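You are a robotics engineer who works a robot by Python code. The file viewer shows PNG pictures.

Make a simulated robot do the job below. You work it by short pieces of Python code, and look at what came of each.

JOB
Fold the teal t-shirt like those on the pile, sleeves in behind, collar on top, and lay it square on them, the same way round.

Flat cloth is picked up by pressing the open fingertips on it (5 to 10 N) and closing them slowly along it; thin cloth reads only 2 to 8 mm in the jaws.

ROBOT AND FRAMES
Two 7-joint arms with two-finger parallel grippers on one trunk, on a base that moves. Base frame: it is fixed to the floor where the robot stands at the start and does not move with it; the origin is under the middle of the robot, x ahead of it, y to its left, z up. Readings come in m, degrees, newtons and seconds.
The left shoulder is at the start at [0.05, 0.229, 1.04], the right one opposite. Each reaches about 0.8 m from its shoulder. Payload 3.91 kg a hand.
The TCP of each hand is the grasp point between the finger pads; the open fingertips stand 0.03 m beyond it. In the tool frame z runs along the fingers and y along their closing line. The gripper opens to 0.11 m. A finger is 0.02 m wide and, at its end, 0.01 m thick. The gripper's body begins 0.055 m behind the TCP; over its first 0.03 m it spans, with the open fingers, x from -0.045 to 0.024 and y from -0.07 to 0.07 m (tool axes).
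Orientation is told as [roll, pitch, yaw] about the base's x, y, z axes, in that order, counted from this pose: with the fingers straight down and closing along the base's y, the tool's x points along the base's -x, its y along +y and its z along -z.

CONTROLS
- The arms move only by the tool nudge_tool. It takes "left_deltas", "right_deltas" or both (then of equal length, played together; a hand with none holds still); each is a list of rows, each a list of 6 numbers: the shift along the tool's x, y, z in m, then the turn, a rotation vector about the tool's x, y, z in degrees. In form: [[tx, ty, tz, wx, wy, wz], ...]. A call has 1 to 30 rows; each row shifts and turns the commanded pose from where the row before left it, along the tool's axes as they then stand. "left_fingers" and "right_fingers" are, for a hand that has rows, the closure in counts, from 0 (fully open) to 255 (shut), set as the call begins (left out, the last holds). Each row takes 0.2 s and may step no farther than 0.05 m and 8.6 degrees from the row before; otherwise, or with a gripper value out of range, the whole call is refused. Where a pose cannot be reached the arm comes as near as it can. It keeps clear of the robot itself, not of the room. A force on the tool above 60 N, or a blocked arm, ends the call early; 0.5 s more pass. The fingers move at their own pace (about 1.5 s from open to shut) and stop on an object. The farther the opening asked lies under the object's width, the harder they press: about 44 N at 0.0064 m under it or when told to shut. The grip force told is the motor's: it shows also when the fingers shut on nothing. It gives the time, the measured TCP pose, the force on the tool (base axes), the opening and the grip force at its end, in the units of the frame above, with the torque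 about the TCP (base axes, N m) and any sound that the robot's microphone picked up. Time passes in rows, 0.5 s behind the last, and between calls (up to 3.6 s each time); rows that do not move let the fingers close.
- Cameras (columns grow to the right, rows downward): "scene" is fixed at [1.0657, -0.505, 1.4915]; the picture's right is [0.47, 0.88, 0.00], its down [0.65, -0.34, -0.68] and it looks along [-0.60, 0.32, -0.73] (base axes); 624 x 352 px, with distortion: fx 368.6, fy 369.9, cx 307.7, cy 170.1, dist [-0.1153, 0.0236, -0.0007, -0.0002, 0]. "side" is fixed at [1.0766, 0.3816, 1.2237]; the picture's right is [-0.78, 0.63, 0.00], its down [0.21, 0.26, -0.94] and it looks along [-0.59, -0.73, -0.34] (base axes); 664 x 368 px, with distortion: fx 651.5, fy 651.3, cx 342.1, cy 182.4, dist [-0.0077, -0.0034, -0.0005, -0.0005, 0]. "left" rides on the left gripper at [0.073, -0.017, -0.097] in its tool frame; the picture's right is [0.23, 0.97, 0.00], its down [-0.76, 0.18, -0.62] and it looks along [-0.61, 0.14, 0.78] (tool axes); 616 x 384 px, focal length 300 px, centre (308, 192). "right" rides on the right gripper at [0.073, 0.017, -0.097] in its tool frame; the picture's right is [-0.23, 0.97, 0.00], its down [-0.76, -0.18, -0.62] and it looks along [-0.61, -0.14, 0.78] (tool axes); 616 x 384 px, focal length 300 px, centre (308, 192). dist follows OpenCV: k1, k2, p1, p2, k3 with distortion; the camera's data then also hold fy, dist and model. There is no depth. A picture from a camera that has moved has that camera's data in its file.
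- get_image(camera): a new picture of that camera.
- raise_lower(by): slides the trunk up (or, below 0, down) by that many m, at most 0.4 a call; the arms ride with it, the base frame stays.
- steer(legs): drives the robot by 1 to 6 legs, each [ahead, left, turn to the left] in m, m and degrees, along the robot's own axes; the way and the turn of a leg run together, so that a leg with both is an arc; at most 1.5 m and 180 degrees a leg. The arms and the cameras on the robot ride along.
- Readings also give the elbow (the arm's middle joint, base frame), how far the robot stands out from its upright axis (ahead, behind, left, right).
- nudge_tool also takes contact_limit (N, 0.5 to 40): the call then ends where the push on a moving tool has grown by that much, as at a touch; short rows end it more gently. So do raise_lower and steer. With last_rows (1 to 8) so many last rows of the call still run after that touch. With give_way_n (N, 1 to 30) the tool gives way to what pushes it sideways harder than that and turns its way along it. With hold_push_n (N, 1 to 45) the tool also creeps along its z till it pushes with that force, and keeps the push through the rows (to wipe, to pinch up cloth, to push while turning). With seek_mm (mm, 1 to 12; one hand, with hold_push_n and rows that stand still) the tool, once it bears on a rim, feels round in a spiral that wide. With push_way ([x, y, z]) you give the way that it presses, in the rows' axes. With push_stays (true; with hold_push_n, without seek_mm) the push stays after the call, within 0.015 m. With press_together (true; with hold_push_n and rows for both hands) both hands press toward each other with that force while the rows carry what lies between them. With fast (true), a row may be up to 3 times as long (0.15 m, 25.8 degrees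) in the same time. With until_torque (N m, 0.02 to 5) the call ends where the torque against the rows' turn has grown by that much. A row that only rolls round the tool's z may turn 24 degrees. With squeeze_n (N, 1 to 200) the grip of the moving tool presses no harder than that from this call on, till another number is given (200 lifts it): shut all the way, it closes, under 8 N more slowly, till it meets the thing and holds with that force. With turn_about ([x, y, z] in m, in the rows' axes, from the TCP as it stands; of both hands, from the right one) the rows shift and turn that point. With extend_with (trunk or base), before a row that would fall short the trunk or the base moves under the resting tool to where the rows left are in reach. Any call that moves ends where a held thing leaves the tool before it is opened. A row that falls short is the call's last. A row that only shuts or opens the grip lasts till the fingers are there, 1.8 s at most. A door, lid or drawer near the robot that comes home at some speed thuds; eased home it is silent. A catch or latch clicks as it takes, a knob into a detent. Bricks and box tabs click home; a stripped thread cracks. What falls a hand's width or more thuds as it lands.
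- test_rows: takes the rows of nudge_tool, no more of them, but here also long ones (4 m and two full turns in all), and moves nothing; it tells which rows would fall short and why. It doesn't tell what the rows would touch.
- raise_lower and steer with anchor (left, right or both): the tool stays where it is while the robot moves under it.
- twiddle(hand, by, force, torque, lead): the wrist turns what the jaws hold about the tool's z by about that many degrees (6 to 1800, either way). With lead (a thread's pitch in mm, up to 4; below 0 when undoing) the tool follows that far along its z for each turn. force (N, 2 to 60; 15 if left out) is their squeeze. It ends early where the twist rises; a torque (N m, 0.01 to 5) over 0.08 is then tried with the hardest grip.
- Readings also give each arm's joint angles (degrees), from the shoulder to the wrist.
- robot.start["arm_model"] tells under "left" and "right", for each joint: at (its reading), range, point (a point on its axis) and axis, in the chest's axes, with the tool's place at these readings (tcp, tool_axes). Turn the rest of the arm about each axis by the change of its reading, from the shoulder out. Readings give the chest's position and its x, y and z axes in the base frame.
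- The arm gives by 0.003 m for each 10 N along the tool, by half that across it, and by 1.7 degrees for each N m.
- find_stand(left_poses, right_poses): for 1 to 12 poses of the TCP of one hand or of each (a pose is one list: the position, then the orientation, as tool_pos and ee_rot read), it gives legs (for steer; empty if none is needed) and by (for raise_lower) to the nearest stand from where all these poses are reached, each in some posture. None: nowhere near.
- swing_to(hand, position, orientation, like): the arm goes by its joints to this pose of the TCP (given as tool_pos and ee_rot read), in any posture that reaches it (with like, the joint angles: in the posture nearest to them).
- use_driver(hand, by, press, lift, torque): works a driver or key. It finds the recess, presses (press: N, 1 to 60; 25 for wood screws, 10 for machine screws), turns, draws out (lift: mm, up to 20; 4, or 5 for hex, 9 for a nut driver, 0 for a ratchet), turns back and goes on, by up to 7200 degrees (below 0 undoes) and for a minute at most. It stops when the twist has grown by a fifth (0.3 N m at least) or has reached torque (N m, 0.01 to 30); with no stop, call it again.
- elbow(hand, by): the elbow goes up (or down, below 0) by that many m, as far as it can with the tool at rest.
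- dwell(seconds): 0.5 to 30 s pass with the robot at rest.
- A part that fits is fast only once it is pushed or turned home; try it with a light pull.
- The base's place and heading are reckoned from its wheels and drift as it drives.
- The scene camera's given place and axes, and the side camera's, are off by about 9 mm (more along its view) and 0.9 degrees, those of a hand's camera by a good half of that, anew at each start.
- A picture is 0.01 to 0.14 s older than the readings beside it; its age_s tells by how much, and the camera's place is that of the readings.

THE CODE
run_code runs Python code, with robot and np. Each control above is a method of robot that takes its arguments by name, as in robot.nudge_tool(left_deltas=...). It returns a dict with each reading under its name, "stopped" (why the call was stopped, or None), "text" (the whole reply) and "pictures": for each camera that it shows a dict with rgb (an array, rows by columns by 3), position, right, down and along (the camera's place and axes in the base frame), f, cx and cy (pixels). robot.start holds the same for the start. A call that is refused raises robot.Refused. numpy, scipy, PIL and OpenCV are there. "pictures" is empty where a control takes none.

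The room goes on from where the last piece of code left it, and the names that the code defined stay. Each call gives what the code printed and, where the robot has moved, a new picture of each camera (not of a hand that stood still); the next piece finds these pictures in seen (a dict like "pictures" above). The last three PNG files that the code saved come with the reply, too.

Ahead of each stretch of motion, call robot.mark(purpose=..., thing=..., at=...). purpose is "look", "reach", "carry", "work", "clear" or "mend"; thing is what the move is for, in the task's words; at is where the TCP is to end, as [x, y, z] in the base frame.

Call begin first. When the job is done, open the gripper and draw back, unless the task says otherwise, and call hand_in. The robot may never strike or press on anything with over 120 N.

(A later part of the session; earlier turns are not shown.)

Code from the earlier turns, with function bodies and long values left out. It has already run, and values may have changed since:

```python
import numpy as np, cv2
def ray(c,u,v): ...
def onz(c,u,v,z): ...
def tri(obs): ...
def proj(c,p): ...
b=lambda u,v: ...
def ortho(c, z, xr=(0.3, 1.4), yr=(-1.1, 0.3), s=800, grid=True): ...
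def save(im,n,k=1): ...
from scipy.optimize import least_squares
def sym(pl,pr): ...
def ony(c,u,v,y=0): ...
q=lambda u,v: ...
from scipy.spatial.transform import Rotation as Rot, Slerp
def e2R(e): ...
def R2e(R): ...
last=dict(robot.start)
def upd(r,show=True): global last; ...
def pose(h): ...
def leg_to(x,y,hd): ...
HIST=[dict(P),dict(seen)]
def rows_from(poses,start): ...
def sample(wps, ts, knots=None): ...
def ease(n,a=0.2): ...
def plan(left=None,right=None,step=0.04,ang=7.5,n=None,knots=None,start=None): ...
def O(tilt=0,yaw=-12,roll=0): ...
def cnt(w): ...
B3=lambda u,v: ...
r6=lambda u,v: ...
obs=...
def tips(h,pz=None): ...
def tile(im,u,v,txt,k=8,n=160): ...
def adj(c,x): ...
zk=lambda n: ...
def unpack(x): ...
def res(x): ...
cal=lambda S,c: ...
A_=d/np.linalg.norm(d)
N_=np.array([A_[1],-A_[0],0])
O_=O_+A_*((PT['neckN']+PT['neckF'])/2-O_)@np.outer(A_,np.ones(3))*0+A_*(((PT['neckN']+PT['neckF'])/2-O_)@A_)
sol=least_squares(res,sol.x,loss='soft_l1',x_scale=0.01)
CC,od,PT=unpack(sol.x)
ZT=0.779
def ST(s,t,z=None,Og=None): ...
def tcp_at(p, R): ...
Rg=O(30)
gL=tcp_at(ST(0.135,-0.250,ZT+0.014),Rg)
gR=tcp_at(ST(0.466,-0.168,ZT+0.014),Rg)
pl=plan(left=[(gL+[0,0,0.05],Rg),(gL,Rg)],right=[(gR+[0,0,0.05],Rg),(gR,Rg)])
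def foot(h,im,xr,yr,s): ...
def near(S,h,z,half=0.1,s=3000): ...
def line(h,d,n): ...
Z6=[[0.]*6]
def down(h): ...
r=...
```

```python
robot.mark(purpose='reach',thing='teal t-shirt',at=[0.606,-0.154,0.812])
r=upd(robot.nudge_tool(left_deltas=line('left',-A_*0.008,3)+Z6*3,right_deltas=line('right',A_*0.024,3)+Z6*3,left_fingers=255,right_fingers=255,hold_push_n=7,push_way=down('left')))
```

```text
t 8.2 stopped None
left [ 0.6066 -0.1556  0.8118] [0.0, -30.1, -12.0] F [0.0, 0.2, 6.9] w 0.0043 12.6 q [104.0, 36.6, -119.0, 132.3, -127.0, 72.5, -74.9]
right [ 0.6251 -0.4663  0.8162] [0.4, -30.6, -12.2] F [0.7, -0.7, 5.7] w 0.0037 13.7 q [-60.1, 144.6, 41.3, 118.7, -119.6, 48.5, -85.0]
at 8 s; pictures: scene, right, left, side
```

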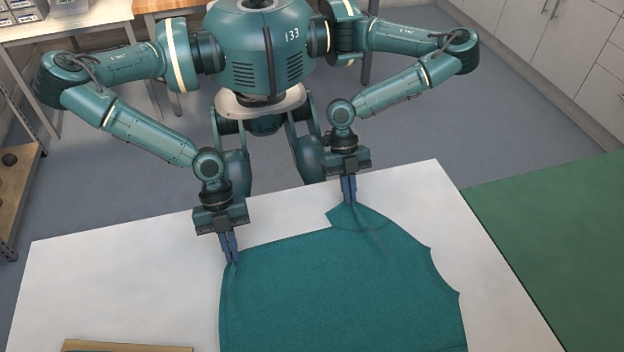

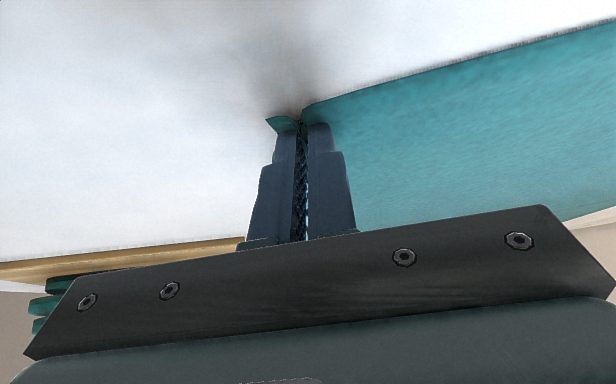

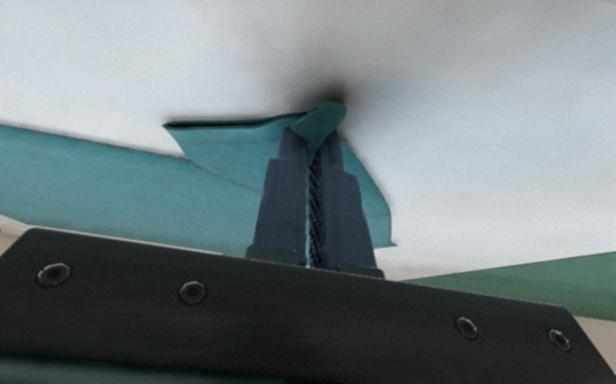

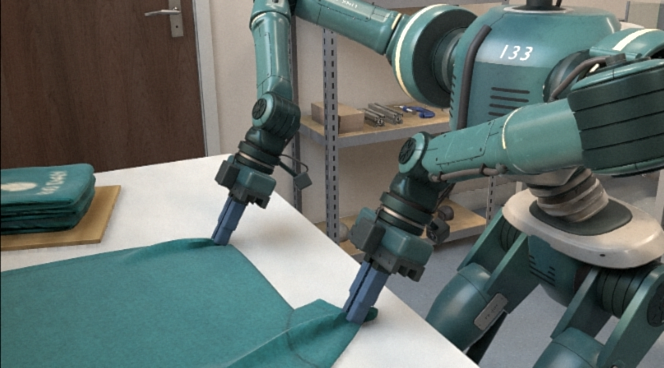

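```python
HIST.append(dict(seen))
def tip(h):
    p,R=pose(h);return p+R@np.array([0,0,0.03])
def st(p): return np.array([-(p-O_)@A_,(p-O_)@N_,p[2]-ZT])
def at(p,R): return (np.array(p)-R@np.array([0,0,0.03]),R)
tl,tr=st(tip('left')),st(tip('right'));print(tl,tr)
D=0.18;SH=-0.03
def wl(f,h,tilt,dt=0): return at(ST(tl[0]+SH*f,tl[1]-D*f+dt,ZT+tl[2]+h),O(tilt))
def wr(f,h,tilt,dt=0): return at(ST(tr[0]+SH*f,tr[1]-D*f+dt,ZT+tr[2]+h),O(tilt))
pl=plan(left=[wl(0.05,0.02,27),wl(1,0.04,12,0.005)],right=[wr(0.05,0.012,27),wr(1,0.02,12,0.003)],step=0.022,knots=[0,0.13,1])
t=robot.test_rows(**pl);print(len(pl['left_deltas']),t['text'])
```

```text
[ 0.1411 -0.2408  0.0068] [ 0.4409 -0.1574  0.0114]
14 left hand would fall short: row 10, 11, 12, 13, 14 (row 10: joint 4 at its end (1 is at the shoulder); short by 0.018 m and 1.0 degrees; the last pose is in reach with the trunk moved by 0.2 m; with extend_with the robot looks for a place from which the rows are in reach)
at 8 s; pictures: scene, side
```

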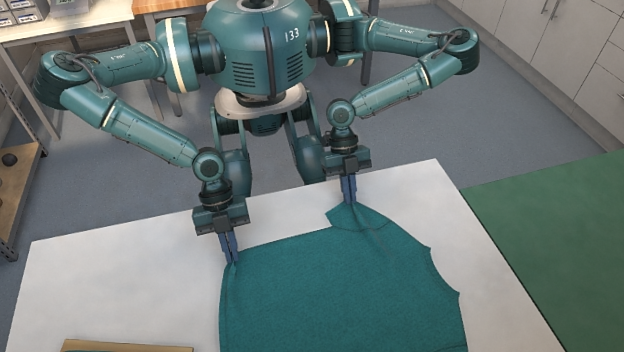

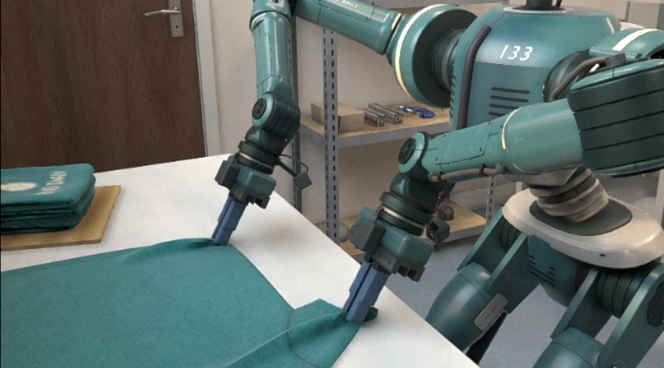

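```python
pl=plan(left=[wl(0.05,0.02,25),wl(1,0.05,-6,0.008)],right=[wr(0.05,0.012,26),wr(1,0.025,0,0.004)],step=0.022,knots=[0,0.13,1])
t=robot.test_rows(**pl);print(len(pl['left_deltas']),t['text'])
if 'every row' in t['text']:
    robot.mark(purpose='work',thing='teal t-shirt',at=list(map(float,wl(1,0.05,-6,0.008)[0])))
    r=upd(robot.nudge_tool(**pl))
```

```text
14 every row is in reach
t 11.5 stopped None
left [ 0.4623 -0.0932  0.8627] [0.0, 6.3, -12.0] F [0.1, -0.3, -0.3] w 0.0043 12.1 q [112.8, 48.0, -110.0, 143.5, -76.6, 76.3, -89.5]
right [ 0.4737 -0.4033  0.8433] [-0.2, 0.6, -11.9] F [0.3, -0.1, -0.2] w 0.0037 13.4 q [-51.8, 145.0, 47.2, 131.8, -75.9, 57.5, -99.5]
at 12 s; pictures: scene, right, left, side
```

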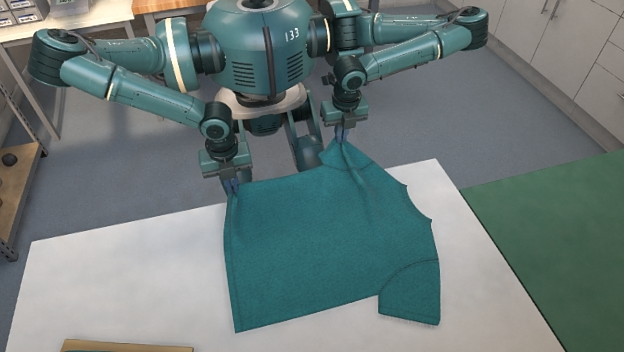

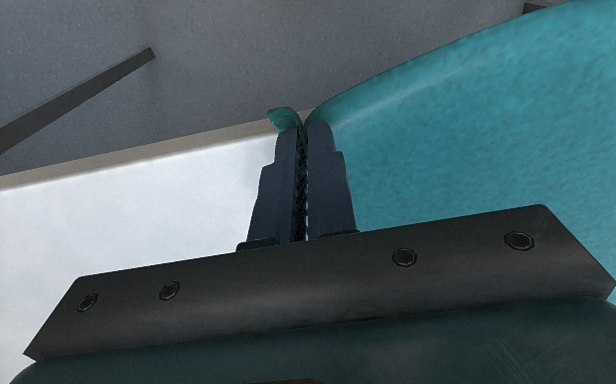

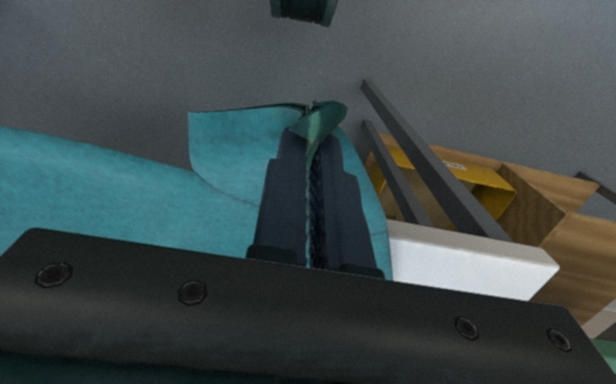

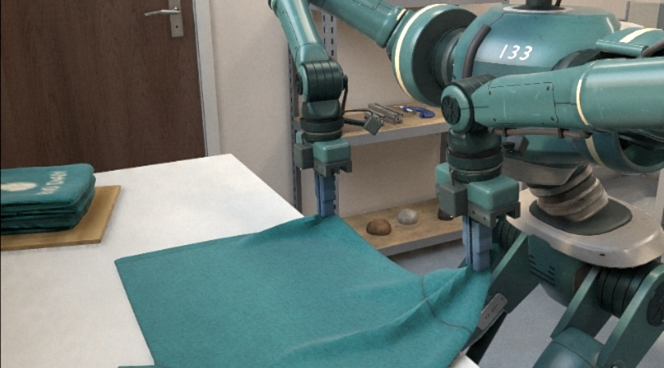

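```python
HIST.append(dict(seen))
def orthoF(c,z,Og,A,N,sr=(-0.1,0.65),tr=(-0.33,0.33),s=1600,g=0.05):
    ss=np.arange(sr[0],sr[1],1/s);tt=np.arange(tr[1],tr[0],-1/s)
    T,S=np.meshgrid(tt,ss,indexing='ij')
    pts=Og[None]-S.ravel()[:,None]*A+T.ravel()[:,None]*N;pts[:,2]=z
    uv,Z=proj(c,pts);pp=pts-np.array(c['position'])
    rr=np.hypot(pp@np.array(c['right']),pp@np.array(c['down']))/np.maximum(Z,1e-6);uv[(Z<=0)|(rr>1.5)]=-10
    im=np.ascontiguousarray(cv2.remap(c['rgb'],uv[:,0].reshape(S.shape).astype('f4'),uv[:,1].reshape(S.shape).astype('f4'),cv2.INTER_CUBIC))
    im=(255*(im/255.)**0.75).astype('u1');ov=im.copy()
    for t in np.arange(np.ceil(tr[0]/g)*g,tr[1],g):
        r=int(round((tr[1]-t)*s));cv2.line(ov,(0,r),(im.shape[1],r),(255,0,0),1)
    for x in np.arange(np.ceil(sr[0]/g)*g,sr[1],g):
        k=int(round((x-sr[0])*s));cv2.line(ov,(k,0),(k,im.shape[0]),(255,0,0),1)
    im=cv2.addWeighted(im,0.75,ov,0.25,0)
    for t in np.arange(np.ceil(tr[0]/g)*g,tr[1],g): cv2.putText(im,f'{t:.2f}',(2,int((tr[1]-t)*s)-2),0,0.45,(120,0,120),1)
    for x in np.arange(np.ceil(sr[0]/g)*g,sr[1],g): cv2.putText(im,f'{x:.2f}',(int((x-sr[0])*s)+2,14),0,0.45,(120,0,120),1)
    return im
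O1=ST(SH,-D)
save(orthoF(cal(seen,'scene'),ZT+0.005,O1,A_,N_),'o.png')
save(seen['side']['rgb'][150:368,90:520],'s.png',3)
```

```text
at 12 s; pictures: o.png, s.png
```

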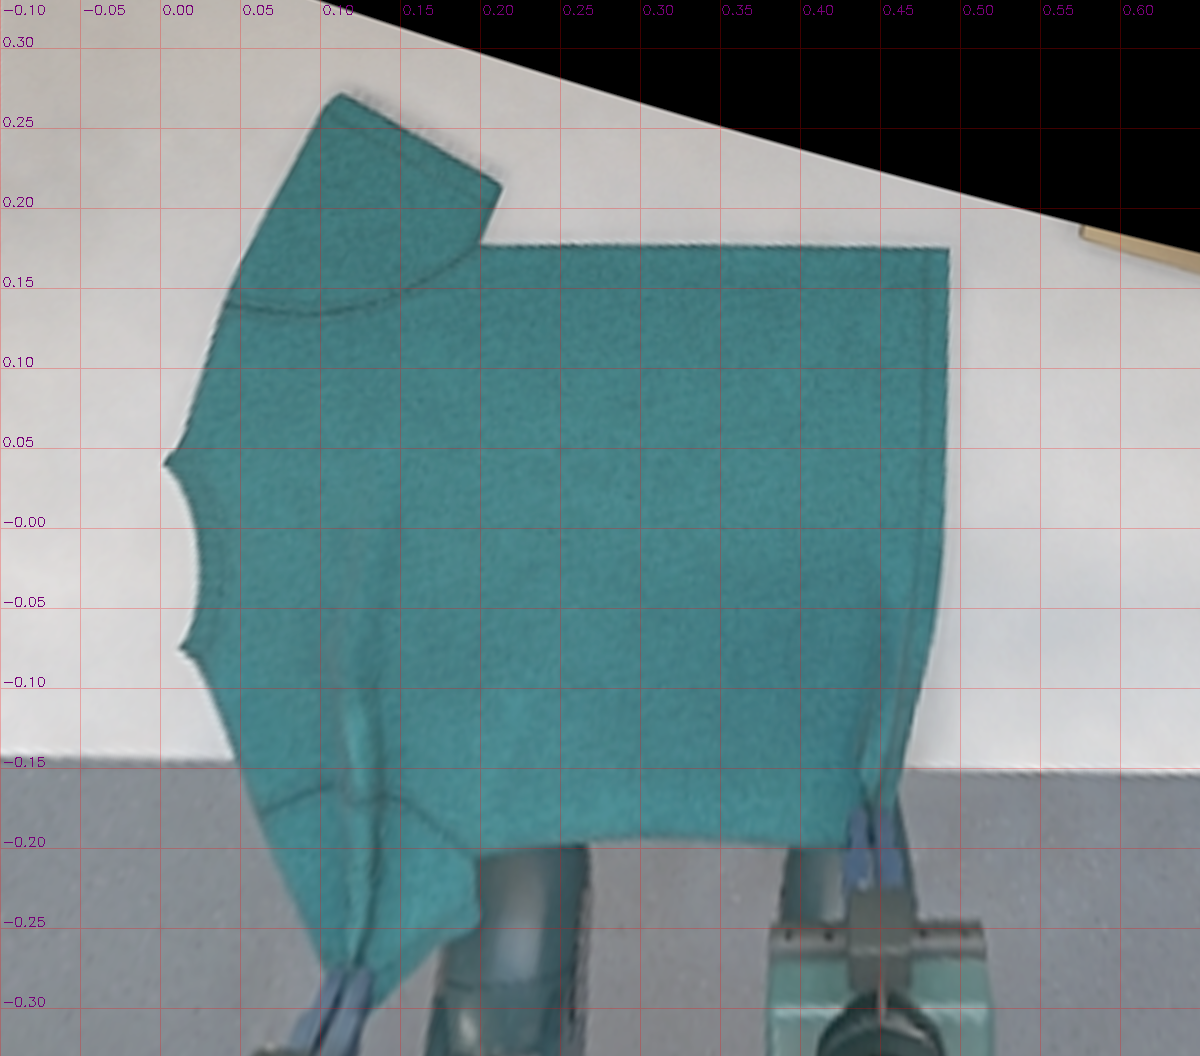

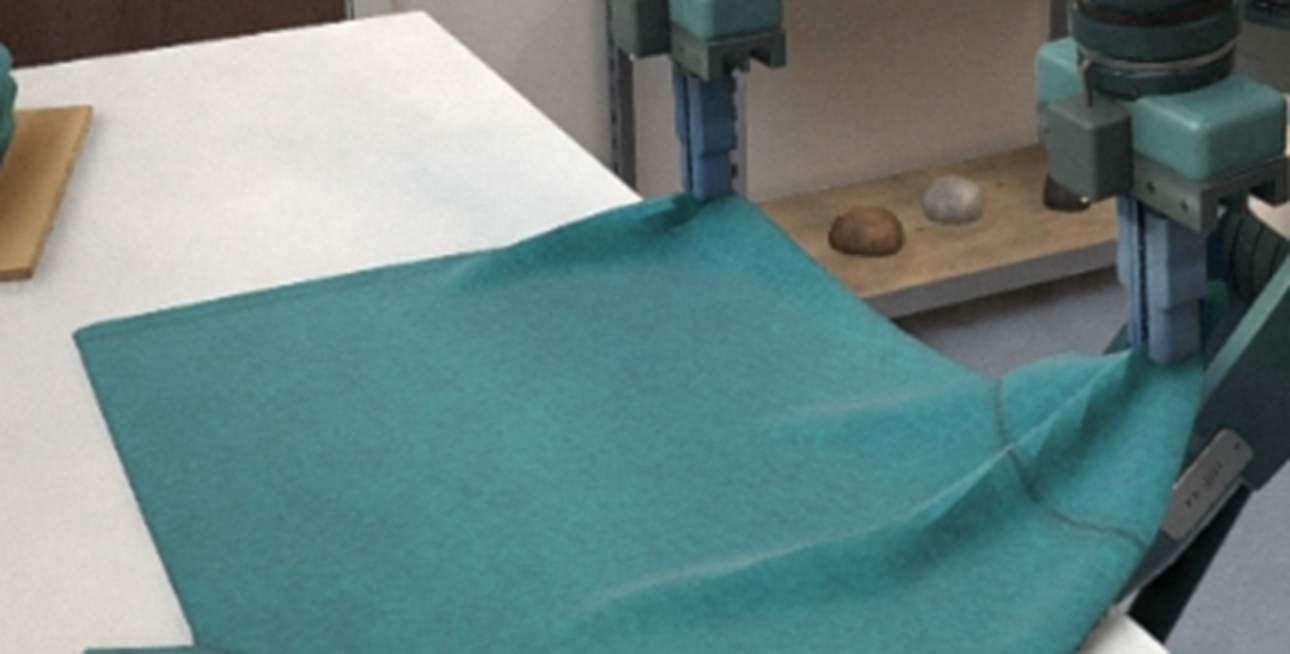

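```python
O2=O1+A_*0.009-N_*0.010
def st2(p,Og=None):
    Og=O2 if Og is None else Og
    return np.array([-(p-Og)@A_,(p-Og)@N_,p[2]-ZT])
tl,tr=st2(tip('left')),st2(tip('right'));print(tl,tr)
def W(s,t,h,tilt,yaw=-12): return at(ST(s,t,ZT+h,O2),O(tilt,yaw))
Lw=[W(0.148,-0.185,0.110,-12),W(0.146,-0.11,0.140,-18),W(0.144,-0.04,0.118,-24),W(0.143,0.005,0.072,-27)]
Rw=[W(0.450,-0.128,0.060,-10),W(0.449,-0.100,0.070,-18),W(0.448,-0.072,0.062,-24),W(0.447,-0.052,0.046,-28)]
pl=plan(left=Lw,right=Rw,step=0.025,knots=[0,.25,.53,.78,1])
t=robot.test_rows(**pl);print(len(pl['left_deltas']),t['text'])
if 'every row' in t['text']:
    robot.mark(purpose='work',thing='teal t-shirt',at=list(map(float,Lw[-1][0])))
    r=upd(robot.nudge_tool(**pl))
```

```text
[ 0.1493 -0.2233  0.0539] [ 0.4502 -0.1442  0.0343]
16 right hand would fall short: row 11, 12, 13, 14, 15 (row 11: joint 1, 2 at its end (1 is at the shoulder); short by 0.007 m and 1.0 degrees; another posture of the arm reaches the last pose; with extend_with the robot looks for a place from which the rows are in reach)
at 12 s; pictures: scene, side
```

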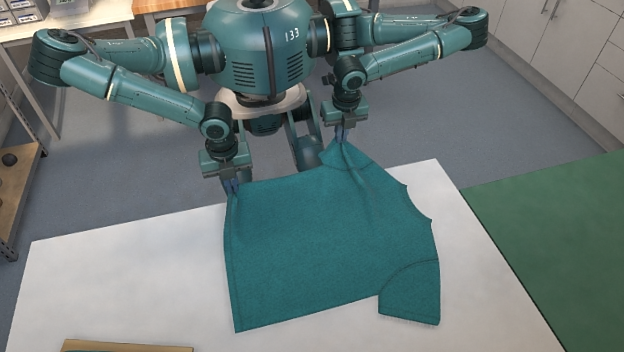

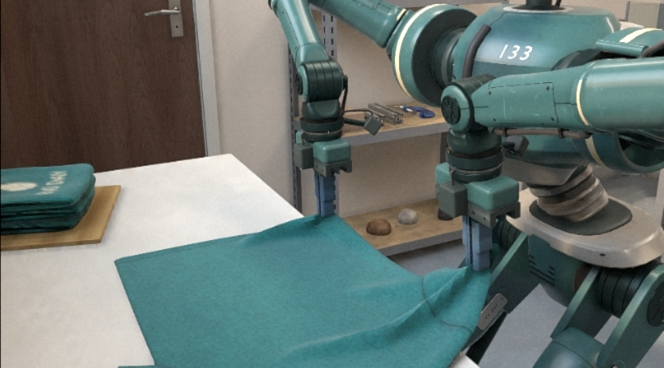

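```python
AM=robot.start['arm_model']
def fk(h,q,chest=None):
    m=AM[h];Rr=np.eye(3);pp=np.zeros(3);pts=[]
    for i in range(7):
        a=np.array(m['axis'][i]);a=a/np.linalg.norm(a);c=np.array(m['point'][i]);pts.append(Rr@c+pp)
        Ri=Rot.from_rotvec(a*np.radians(q[i]-m['at'][i])).as_matrix()
        pp=pp+Rr@(c-Ri@c);Rr=Rr@Ri
    cp,cR=chest or (np.array(last['chest position']),np.array(last['chest axes']).T)
    return cR@(Rr@np.array(m['tcp'])+pp)+cp,cR@Rr@np.array(m['tool_axes']).T,[cR@x+cp for x in pts]
def ik(h,p,R,q0,chest=None,w=0.002,mg=2):
    lo,hi=np.array(AM[h]['range']).T;q0=np.array(q0,float)
    def f(q):
        a,Rb,_=fk(h,q,chest);return np.r_[(a-p)*100,Rot.from_matrix(R.T@Rb).as_rotvec()*20,(q-q0)*w]
    s=least_squares(f,np.clip(q0,lo+mg+.1,hi-mg-.1),bounds=(lo+mg,hi-mg));return s.x,np.linalg.norm(s.fun[:3])/100,np.degrees(np.linalg.norm(s.fun[3:6])/20)
for h in('left','right'): print(fk(h,last[h+'_joint angles'])[0],pose(h)[0])
print(ik('right',*Rw[-1],last['right_joint angles']))
for tm in (-24,-20,-16):
    Rw=[W(0.450,-0.128,0.060,tm*.35),W(0.449,-0.100,0.070,tm*.65),W(0.448,-0.072,0.062,tm*.85),W(0.447,-0.052,0.046,tm)]
    pl=plan(left=Lw+[W(0.143,0.035,0.03,-27)],right=Rw+[W(0.447,-0.035,0.025,tm)],step=0.025)
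    print(tm,robot.test_rows(**pl)['text'])
```

```text
[ 0.4627 -0.093   0.8627] [ 0.4623 -0.0932  0.8627]
[ 0.4739 -0.4034  0.8433] [ 0.4737 -0.4033  0.8433]
(array([ -64.    ,  145.    ,   53.4978,   97.7816,  -49.0453,   77.923 , -132.9663]), np.float64(0.030895321975578666), np.float64(8.29259868784843))
-24 right hand would fall short: row 12, 13, 14, 15, 16, 17 (row 12: joint 1, 2 at its end (1 is at the shoulder); short by 0.006 m and 1.0 degrees; another posture of the arm reaches the last pose; with extend_with the robot looks for a place from which the rows are in reach)
-20 right hand would fall short: row 13, 14, 15, 16, 17 (row 13: joint 1, 2 at its end (1 is at the shoulder); short by 0.008 m and 1.0 degrees; another posture of the arm reaches the last pose; with extend_with the robot looks for a place from which the rows are in reach)
-16 right hand would fall short: row 14, 15, 16, 17 (row 14: joint 1, 2 at its end (1 is at the shoulder); short by 0.01 m and 1.0 degrees; another posture of the arm reaches the last pose; with extend_with the robot looks for a place from which the rows are in reach)
at 12 s; pictures: scene, side
```

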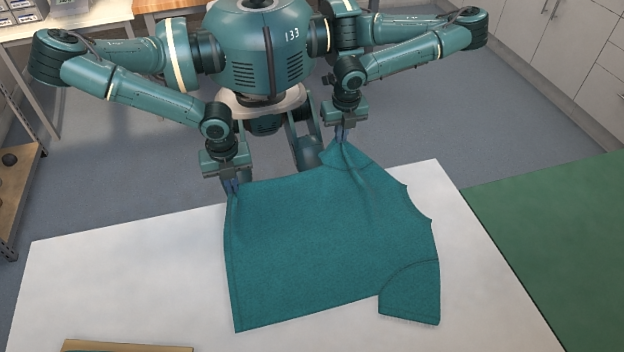

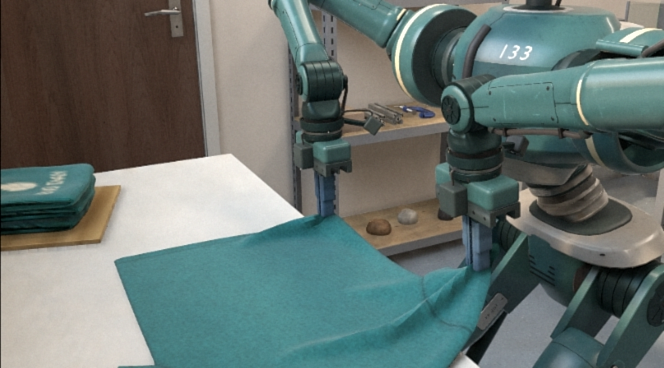

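```python
Lw=[W(0.148,-0.185,0.110,-12),W(0.146,-0.11,0.138,-18)]
Rw=[W(0.450,-0.128,0.058,-9),W(0.449,-0.100,0.068,-17)]
pl=plan(left=Lw,right=Rw,step=0.025,knots=[0,.48,1])
t=robot.test_rows(**pl);print(len(pl['left_deltas']),t['text'])
if 'every row' in t['text']:
    robot.mark(purpose='work',thing='teal t-shirt',at=list(map(float,Lw[-1][0])))
    r=upd(robot.nudge_tool(**pl))
    r=upd(robot.steer(legs=[[0.12,0.02,0]],anchor='both'));print(r['robot x, y, heading'])
```

```text
8 every row is in reach
t 13.8 stopped None
left [ 0.5795 -0.115   0.9452] [0.2, 18.1, -11.9] F [-0.3, -0.3, -0.6] w 0.0043 12.3 q [113.8, 41.2, -103.3, 108.1, -56.1, 95.2, -115.2]
right [ 0.5248 -0.4128  0.8754] [0.1, 16.9, -12.0] F [0.4, 0.4, 0.0] w 0.0037 14.0 q [-58.9, 146.6, 54.5, 108.7, -53.9, 75.3, -122.1]
t 17.1 stopped None
left [ 0.5781 -0.1135  0.9456] [0.3, 18.1, -11.7] F [-0.3, -0.4, -0.4] w 0.0043 12.3 q [118.7, 44.4, -100.4, 132.2, -50.2, 86.3, -96.7]
right [ 0.5245 -0.4109  0.8755] [0.1, 16.7, -11.9] F [0.5, 0.1, 0.1] w 0.0037 13.9 q [-49.6, 136.9, 50.7, 135.8, -57.4, 68.2, -108.1]
[0.3133, -0.1995, -12.0]
at 17 s; pictures: scene, right, left, side
```

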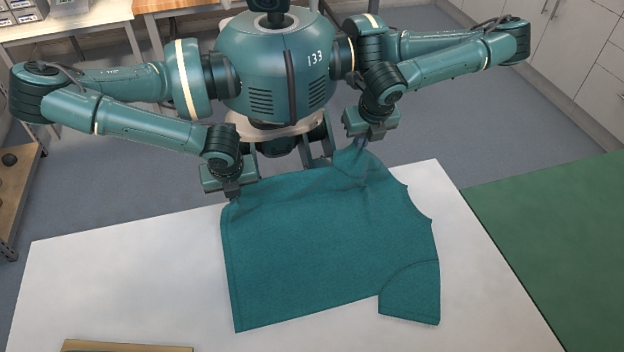

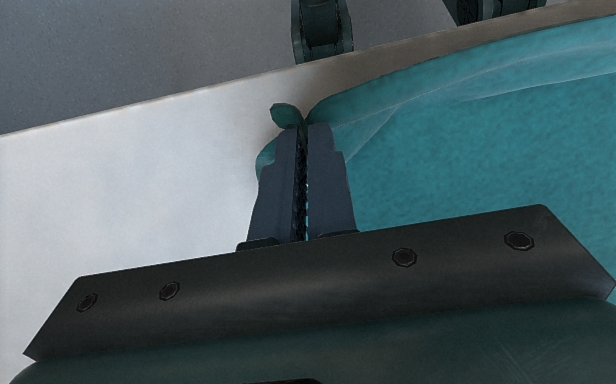

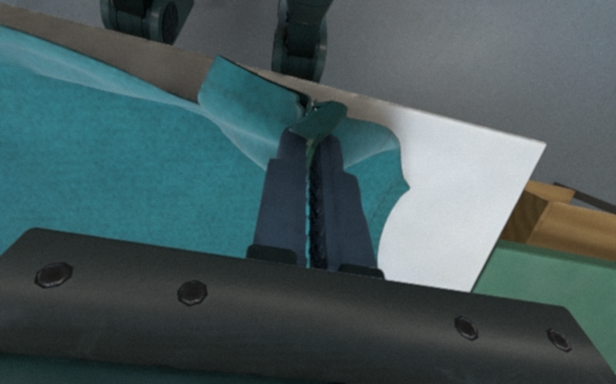

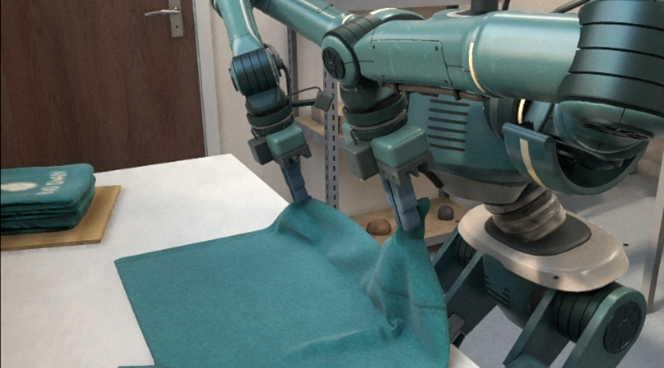

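```python
HIST.append(dict(seen))
for tL,tR in ((-42,-42),(-36,-36),(-30,-30)):
    Lw=[W(0.144,-0.04,0.122,-18+(tL+18)*.55),W(0.143,0.02,0.075,tL)]
    Rw=[W(0.449,-0.066,0.064,-17+(tR+17)*.55),W(0.449,-0.036,0.046,tR)]
    pl=plan(left=Lw,right=Rw,step=0.025,knots=[0,.5,1])
    t=robot.test_rows(**plan(left=Lw+[W(0.143,0.06,0.03,tL)],right=Rw+[W(0.449,-0.015,0.025,tR)],step=0.025));print(tL,t['text'])
    if 'every row' in t['text']: break
if 'every row' in t['text']:
    robot.mark(purpose='work',thing='teal t-shirt',at=list(map(float,Lw[-1][0])))
    r=upd(robot.nudge_tool(**pl))
```

```text
-42 right hand would fall short: row 11, 12, 13 (row 11: joint 1, 2 at its end (1 is at the shoulder); short by 0.015 m and 1.0 degrees; another posture of the arm reaches the last pose; with extend_with the robot looks for a place from which the rows are in reach)
-36 right hand would fall short: row 11, 12 (row 11: joint 1, 2 at its end (1 is at the shoulder); short by 0.007 m and 0.0 degrees; another posture of the arm reaches the last pose; with extend_with the robot looks for a place from which the rows are in reach)
-30 every row is in reach
t 19.4 stopped None
left [ 0.7131 -0.14    0.8798] [0.3, 30.0, -11.7] F [-0.4, -0.3, -0.5] w 0.0043 11.6 q [102.6, 33.7, -106.4, 96.3, -54.7, 95.3, -120.8]
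right [ 0.5942 -0.4282  0.8508] [0.0, 30.0, -12.0] F [0.7, 0.3, 0.1] w 0.0037 13.4 q [-62.2, 143.7, 50.4, 111.5, -48.3, 78.0, -125.5]
at 19 s; pictures: scene, right, left, side
```

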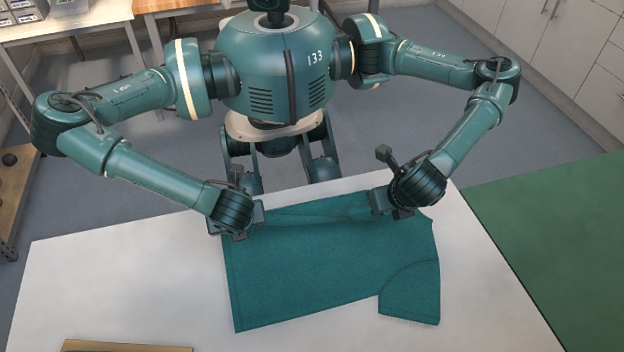

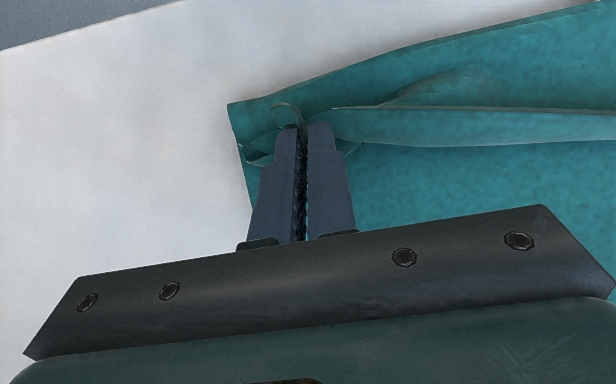

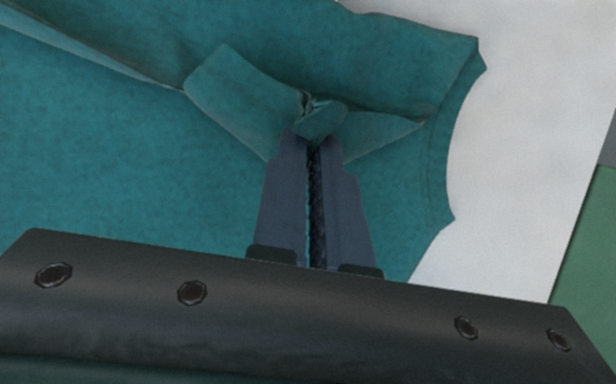

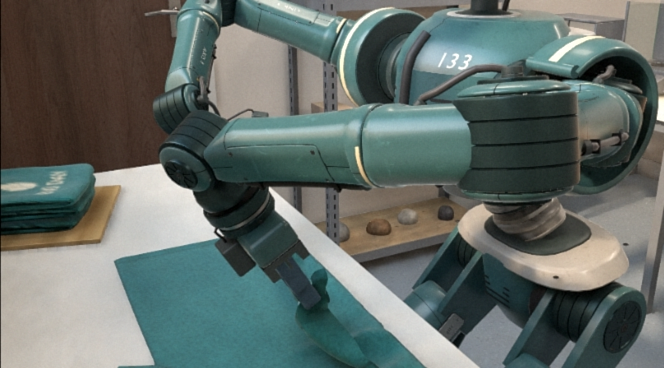

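```python
HIST.append(dict(seen))
def gam(im,g=0.7): return (255*(im/255.)**g).astype('u1')
save(orthoF(cal(seen,'scene'),ZT+0.007,O2,A_,N_,tr=(-0.2,0.3)),'o.png')
save(np.vstack([orthoF(cal(seen,h),ZT+0.007,O2,A_,N_,tr=(-0.17,0.12)) for h in('left','right')]),'o2.png')
save(np.vstack([gam(seen['right']['rgb'][0:220,180:616]),gam(seen['left']['rgb'][0:220,80:516])]),'s.png',3)
```

```text
at 19 s; pictures: o.png, o2.png, s.png
```

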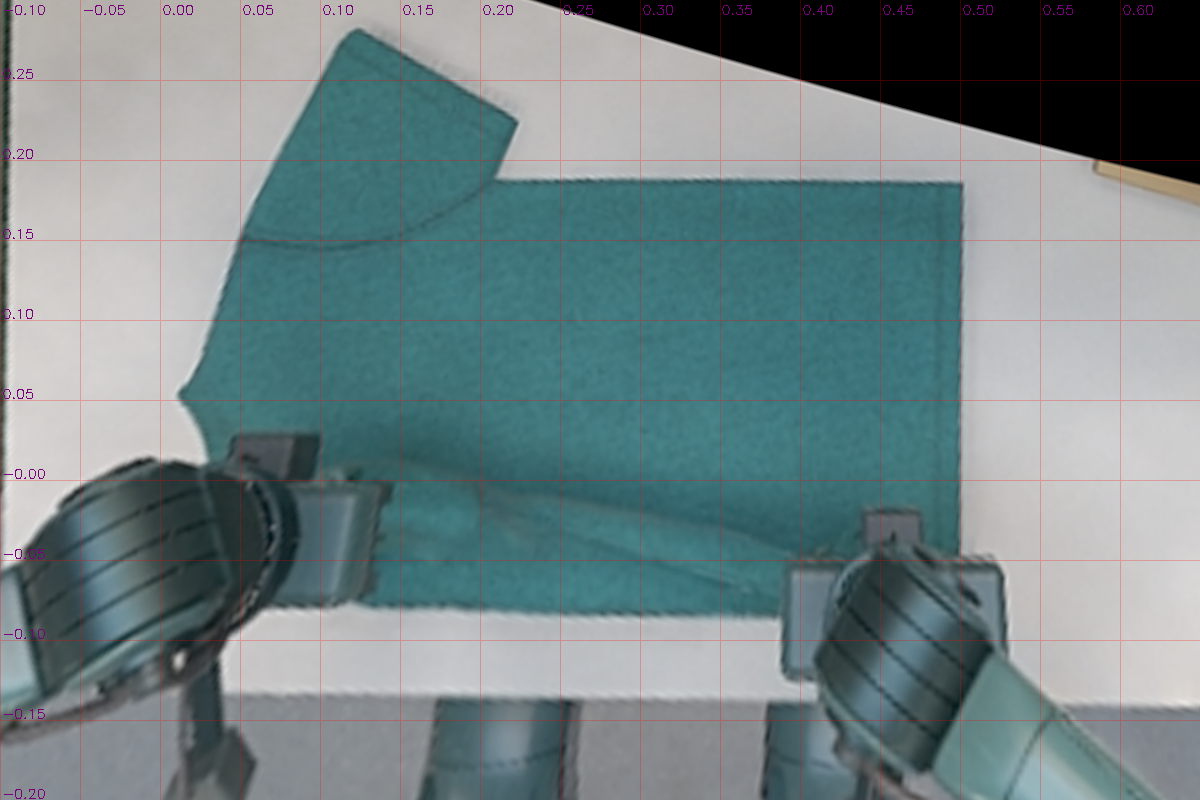

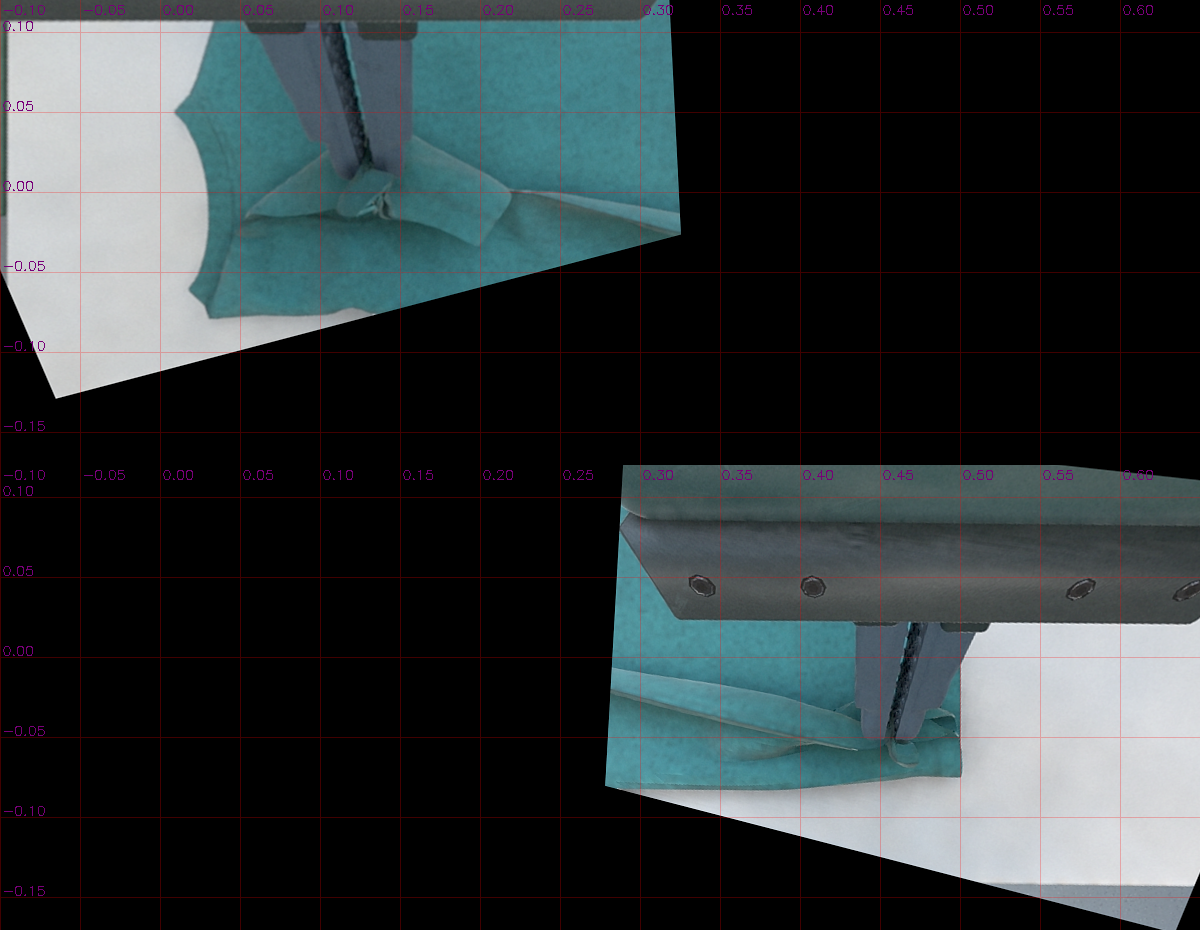

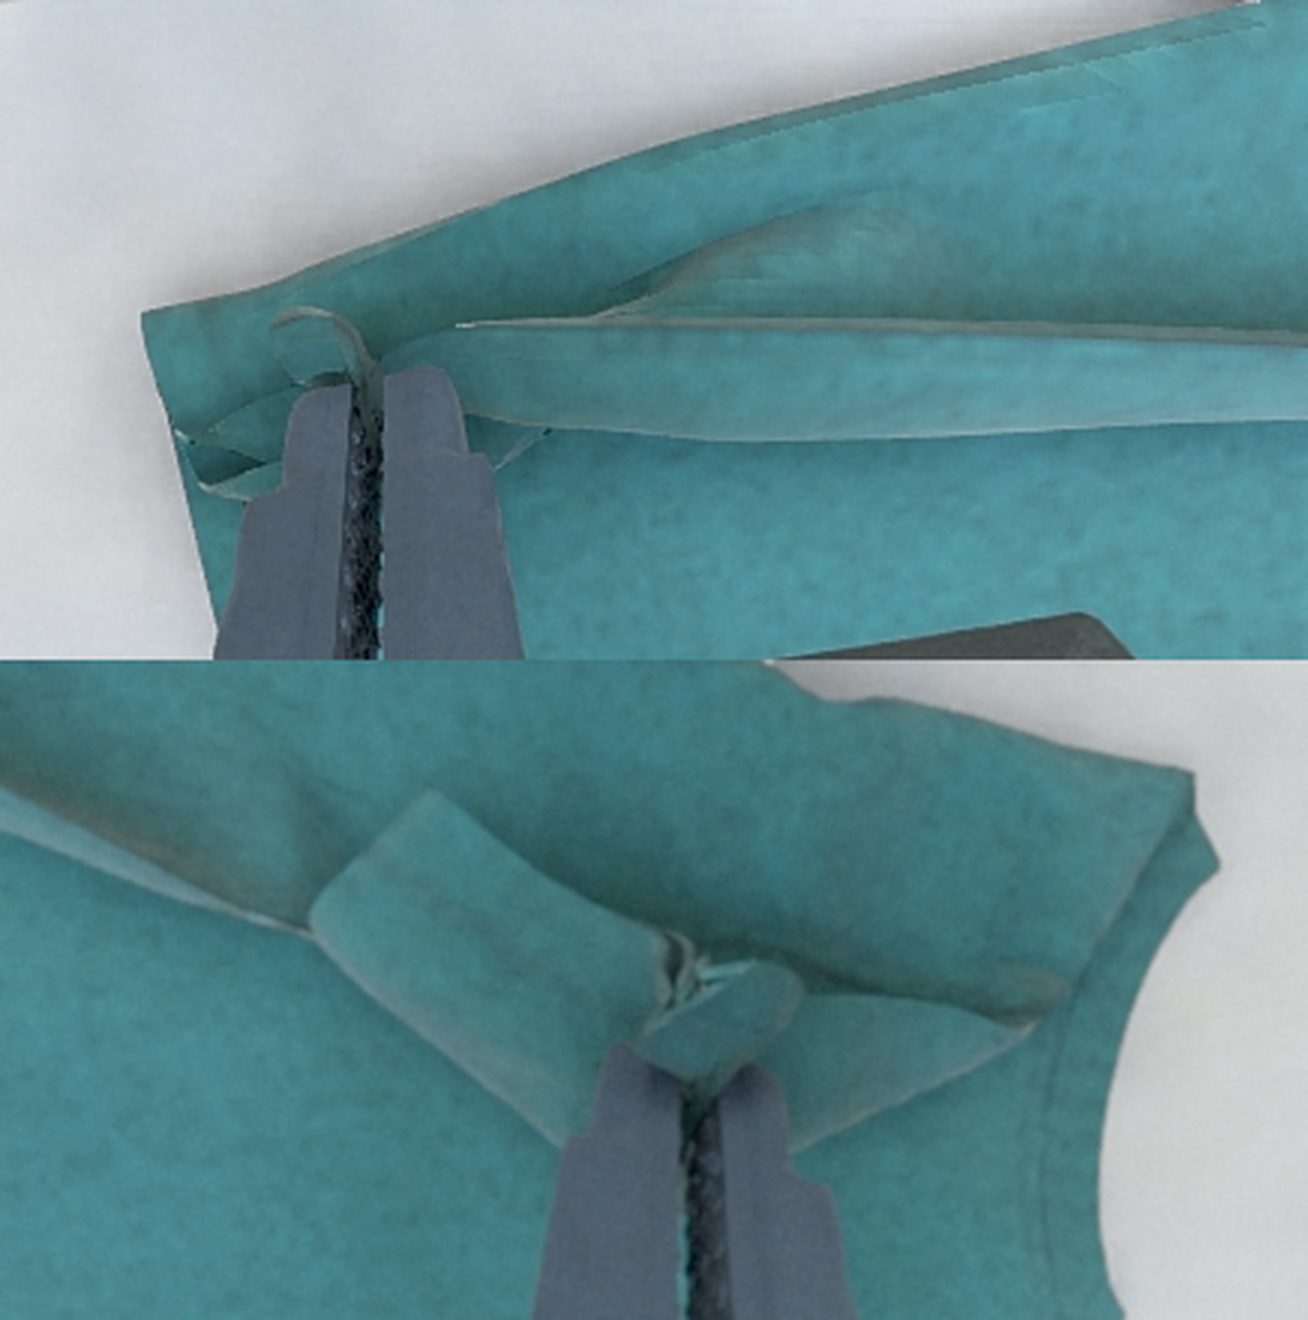

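```python
def chest_at(dx=0,dy=0,dz=0,dyaw=0):
    cp,cR=np.array(last['chest position']),np.array(last['chest axes']).T
    return cp+cR@[dx,dy,0]+[0,0,dz],Rot.from_euler('z',dyaw,degrees=True).as_matrix()@cR
for dx,dy,dz in [(0,0,0),(0,0,0.06),(0,0,0.12),(0,0,-0.05),(0.03,0,0),(0.03,0.05,0),(0.03,0.05,0.06),(0.03,0.05,0.12)]:
    out=[]
    for h,(s,t,hh) in (('left',(0.143,0.005,0.04)),('right',(0.452,-0.062,0.028))):
        best=None;qq=last[h+'_joint angles']
        for tl_ in range(-30,-95,-5):
            qq,e1,e2=ik(h,*W(s,t,hh,tl_),qq,chest_at(dx,dy,dz),mg=1)
            if e1<0.002 and e2<1: best=(tl_,np.round(qq))
            else: break
        out.append(best)
    print(dx,dy,dz,out)
```

```text
0 0 0 [(-70, array([  95.,   14., -132.,   64.,  -23.,  114., -143.])), (-40, array([ -65.,  146.,   46.,  110.,  -42.,   79., -130.]))]
0 0 0.06 [(-70, array([  84.,   13., -127.,   56.,  -31.,  114., -145.])), None]
0 0 0.12 [(-70, array([  76.,    7., -131.,   43.,  -33.,  114., -152.])), None]
0 0 -0.05 [(-70, array([ 106.,   10., -144.,   69.,  -12.,  114., -149.])), (-45, array([ -64.,  144.,   52.,  107.,  -37.,   90., -129.]))]
0.03 0 0 [(-80, array([  97.,    9., -146.,   68.,  -10.,  114., -150.])), (-40, array([ -65.,  144.,   46.,  116.,  -44.,   76., -126.]))]
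0.03 0.05 0 [(-80, array([  96.,    2., -146.,   63.,   -4.,  114., -148.])), (-55, array([ -65.,  146.,   34.,  106.,  -34.,   86., -143.]))]
0.03 0.05 0.06 [(-80, array([  86.,   -0., -146.,   54.,   -9.,  114., -150.])), (-40, array([ -65.,  145.,   31.,  114.,  -46.,   67., -138.]))]
0.03 0.05 0.12 [(-75, array([  73.,    3., -127.,   45.,  -30.,  114., -146.])), None]
at 19 s; pictures: none, as the robot has not moved
```

```python
def W2(s,t,h,tilt,lean=0,yaw=-12):
    R=O(tilt,yaw)@Rot.from_euler('x',lean,degrees=True).as_matrix();return at(ST(s,t,ZT+h,O2),R)
print(W2(0,0,0,-50,-20)[1][:,2]@A_)
for lean in (0,-12,-20,-28):
  for t in (-0.075,-0.06):
    best=None;qq=last['right_joint angles']
    for tl_ in range(-30,-95,-5):
        qq,e1,e2=ik('right',*W2(0.455,t,0.028,tl_,lean),qq,mg=1)
        if e1<0.002 and e2<1: best=(tl_,np.round(qq))
        else: break
    print(lean,t,best)
```

```text
0.34103727019163776
0 -0.075 (-40, array([ -65.,  145.,   46.,  112.,  -43.,   78., -129.]))
0 -0.06 (-40, array([ -65.,  146.,   45.,  109.,  -42.,   79., -131.]))
-12 -0.075 (-50, array([ -65.,  144.,   37.,  106.,  -28.,   77., -142.]))
-12 -0.06 (-50, array([ -65.,  146.,   36.,  103.,  -26.,   79., -144.]))
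-20 -0.075 (-55, array([ -65.,  144.,   32.,  104.,  -19.,   77., -149.]))
-20 -0.06 (-55, array([ -65.,  146.,   30.,  100.,  -17.,   79., -151.]))
-28 -0.075 (-60, array([ -65.,  144.,   25.,  102.,   -9.,   77., -156.]))
-28 -0.06 (-55, array([ -65.,  141.,   29.,  102.,  -14.,   76., -153.]))
at 19 s; pictures: none, as the robot has not moved
```

```python
S=HIST[-2]
save(np.vstack([orthoF(cal(S,h),ZT+0.007,O2,A_,N_,tr=(-0.2,0.05)) for h in('left','right','side')]),'o2.png')
save(gam(S['side']['rgb'][170:368,230:500]),'s.png',4)
```

```text
at 19 s; pictures: o2.png, s.png
```

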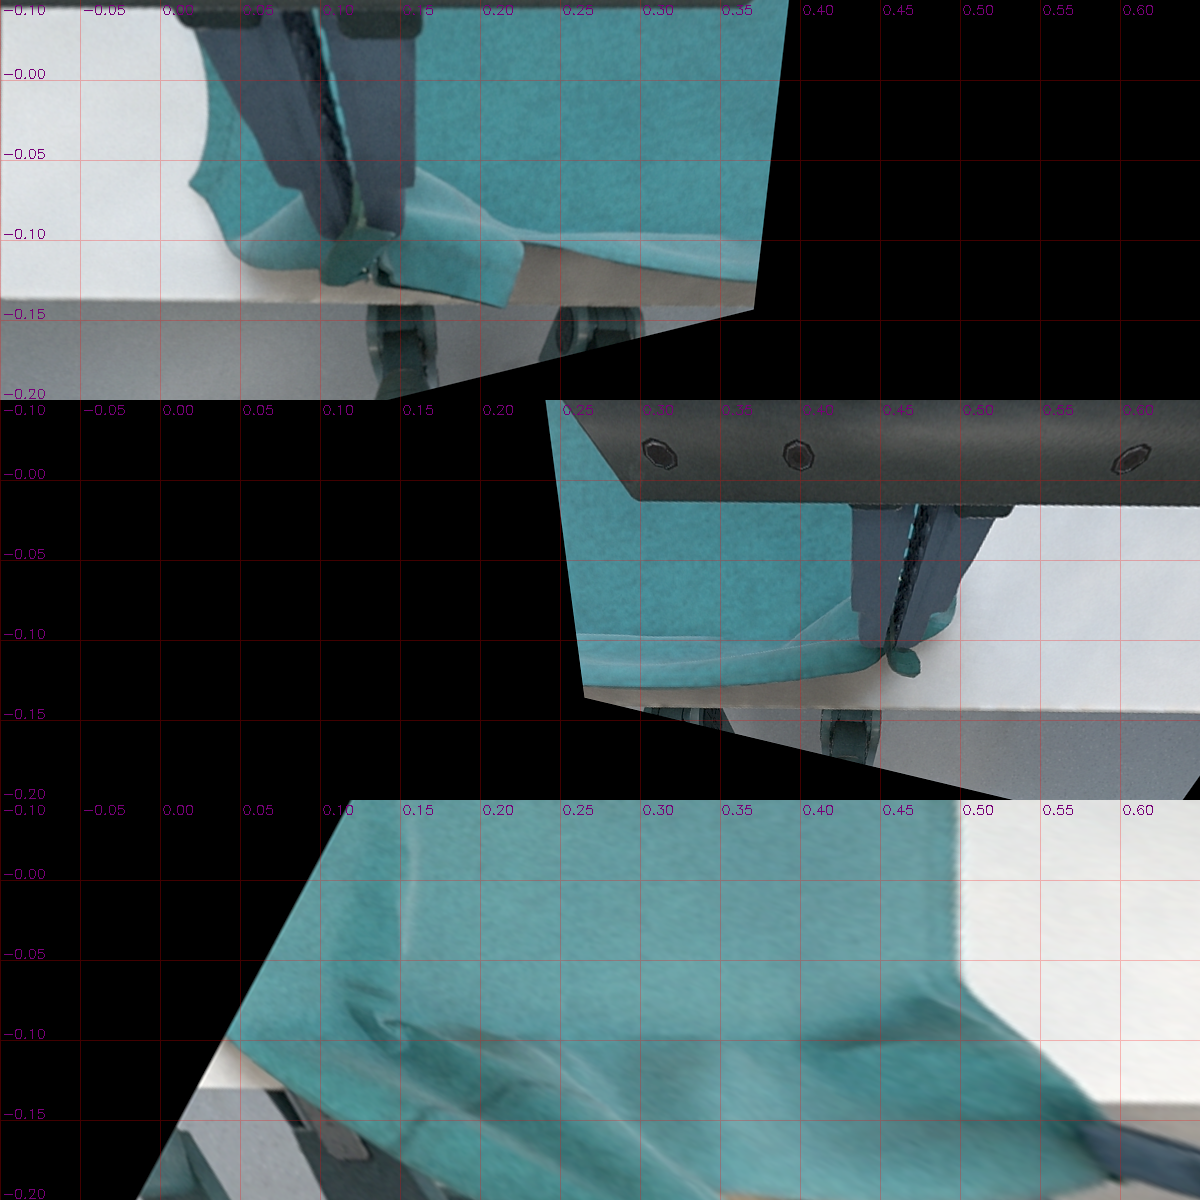

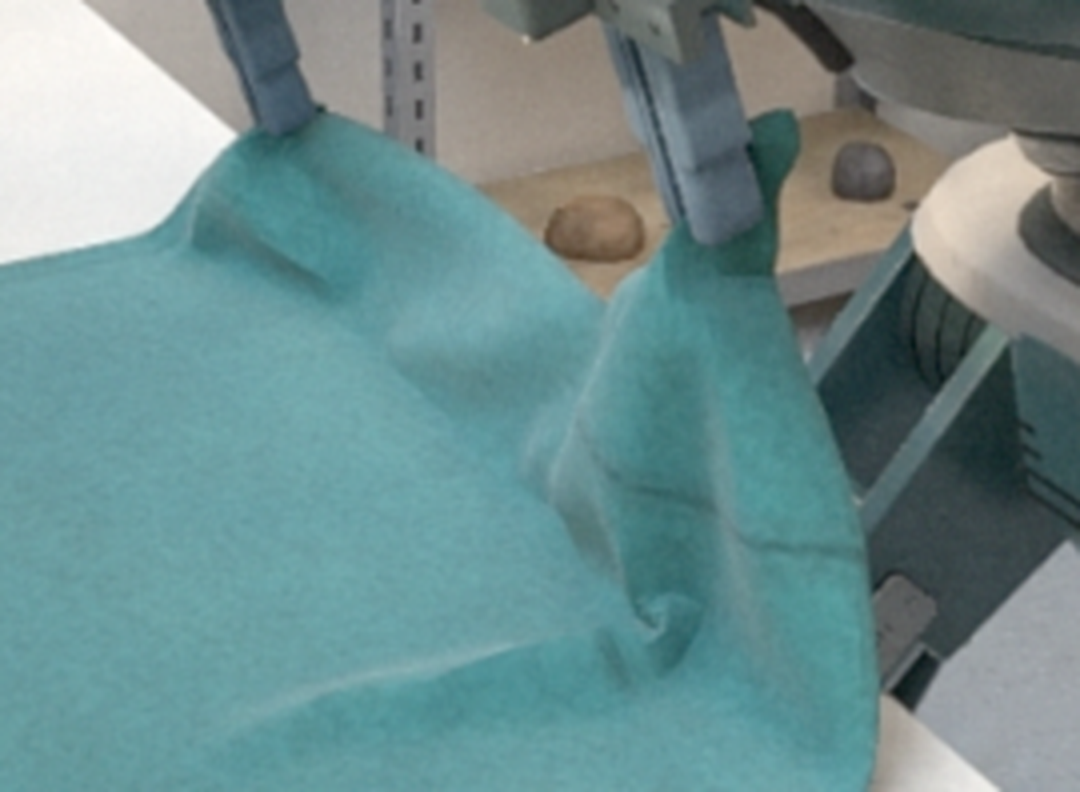

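```python
Lw=[W2(0.144,-0.055,0.108,-38),W2(0.146,-0.14,0.116,-45)]
Rw=[W2(0.450,-0.082,0.050,-37,-6),W2(0.451,-0.128,0.036,-43,-12)]
pl=plan(left=Lw,right=Rw,step=0.028,knots=[0,.48,1])
t=robot.test_rows(**pl);print(len(pl['left_deltas']),t['text'])
if 'every row' in t['text']:
    robot.mark(purpose='mend',thing='teal t-shirt',at=list(map(float,Lw[-1][0])))
    r=upd(robot.nudge_tool(**pl))
```

```text
7 every row is in reach
t 21.4 stopped None
left [ 0.5619 -0.1104  0.917 ] [-0.4, 45.1, -12.5] F [-0.4, -0.3, -0.9] w 0.0043 12.3 q [105.5, 42.1, -105.1, 122.9, -38.8, 90.9, -105.5]
right [ 0.5076 -0.4173  0.8367] [11.9, 42.9, -12.1] F [0.9, 0.0, 0.1] w 0.0037 13.3 q [-61.0, 134.3, 40.9, 123.9, -39.2, 69.3, -129.5]
at 21 s; pictures: scene, right, left, side
```

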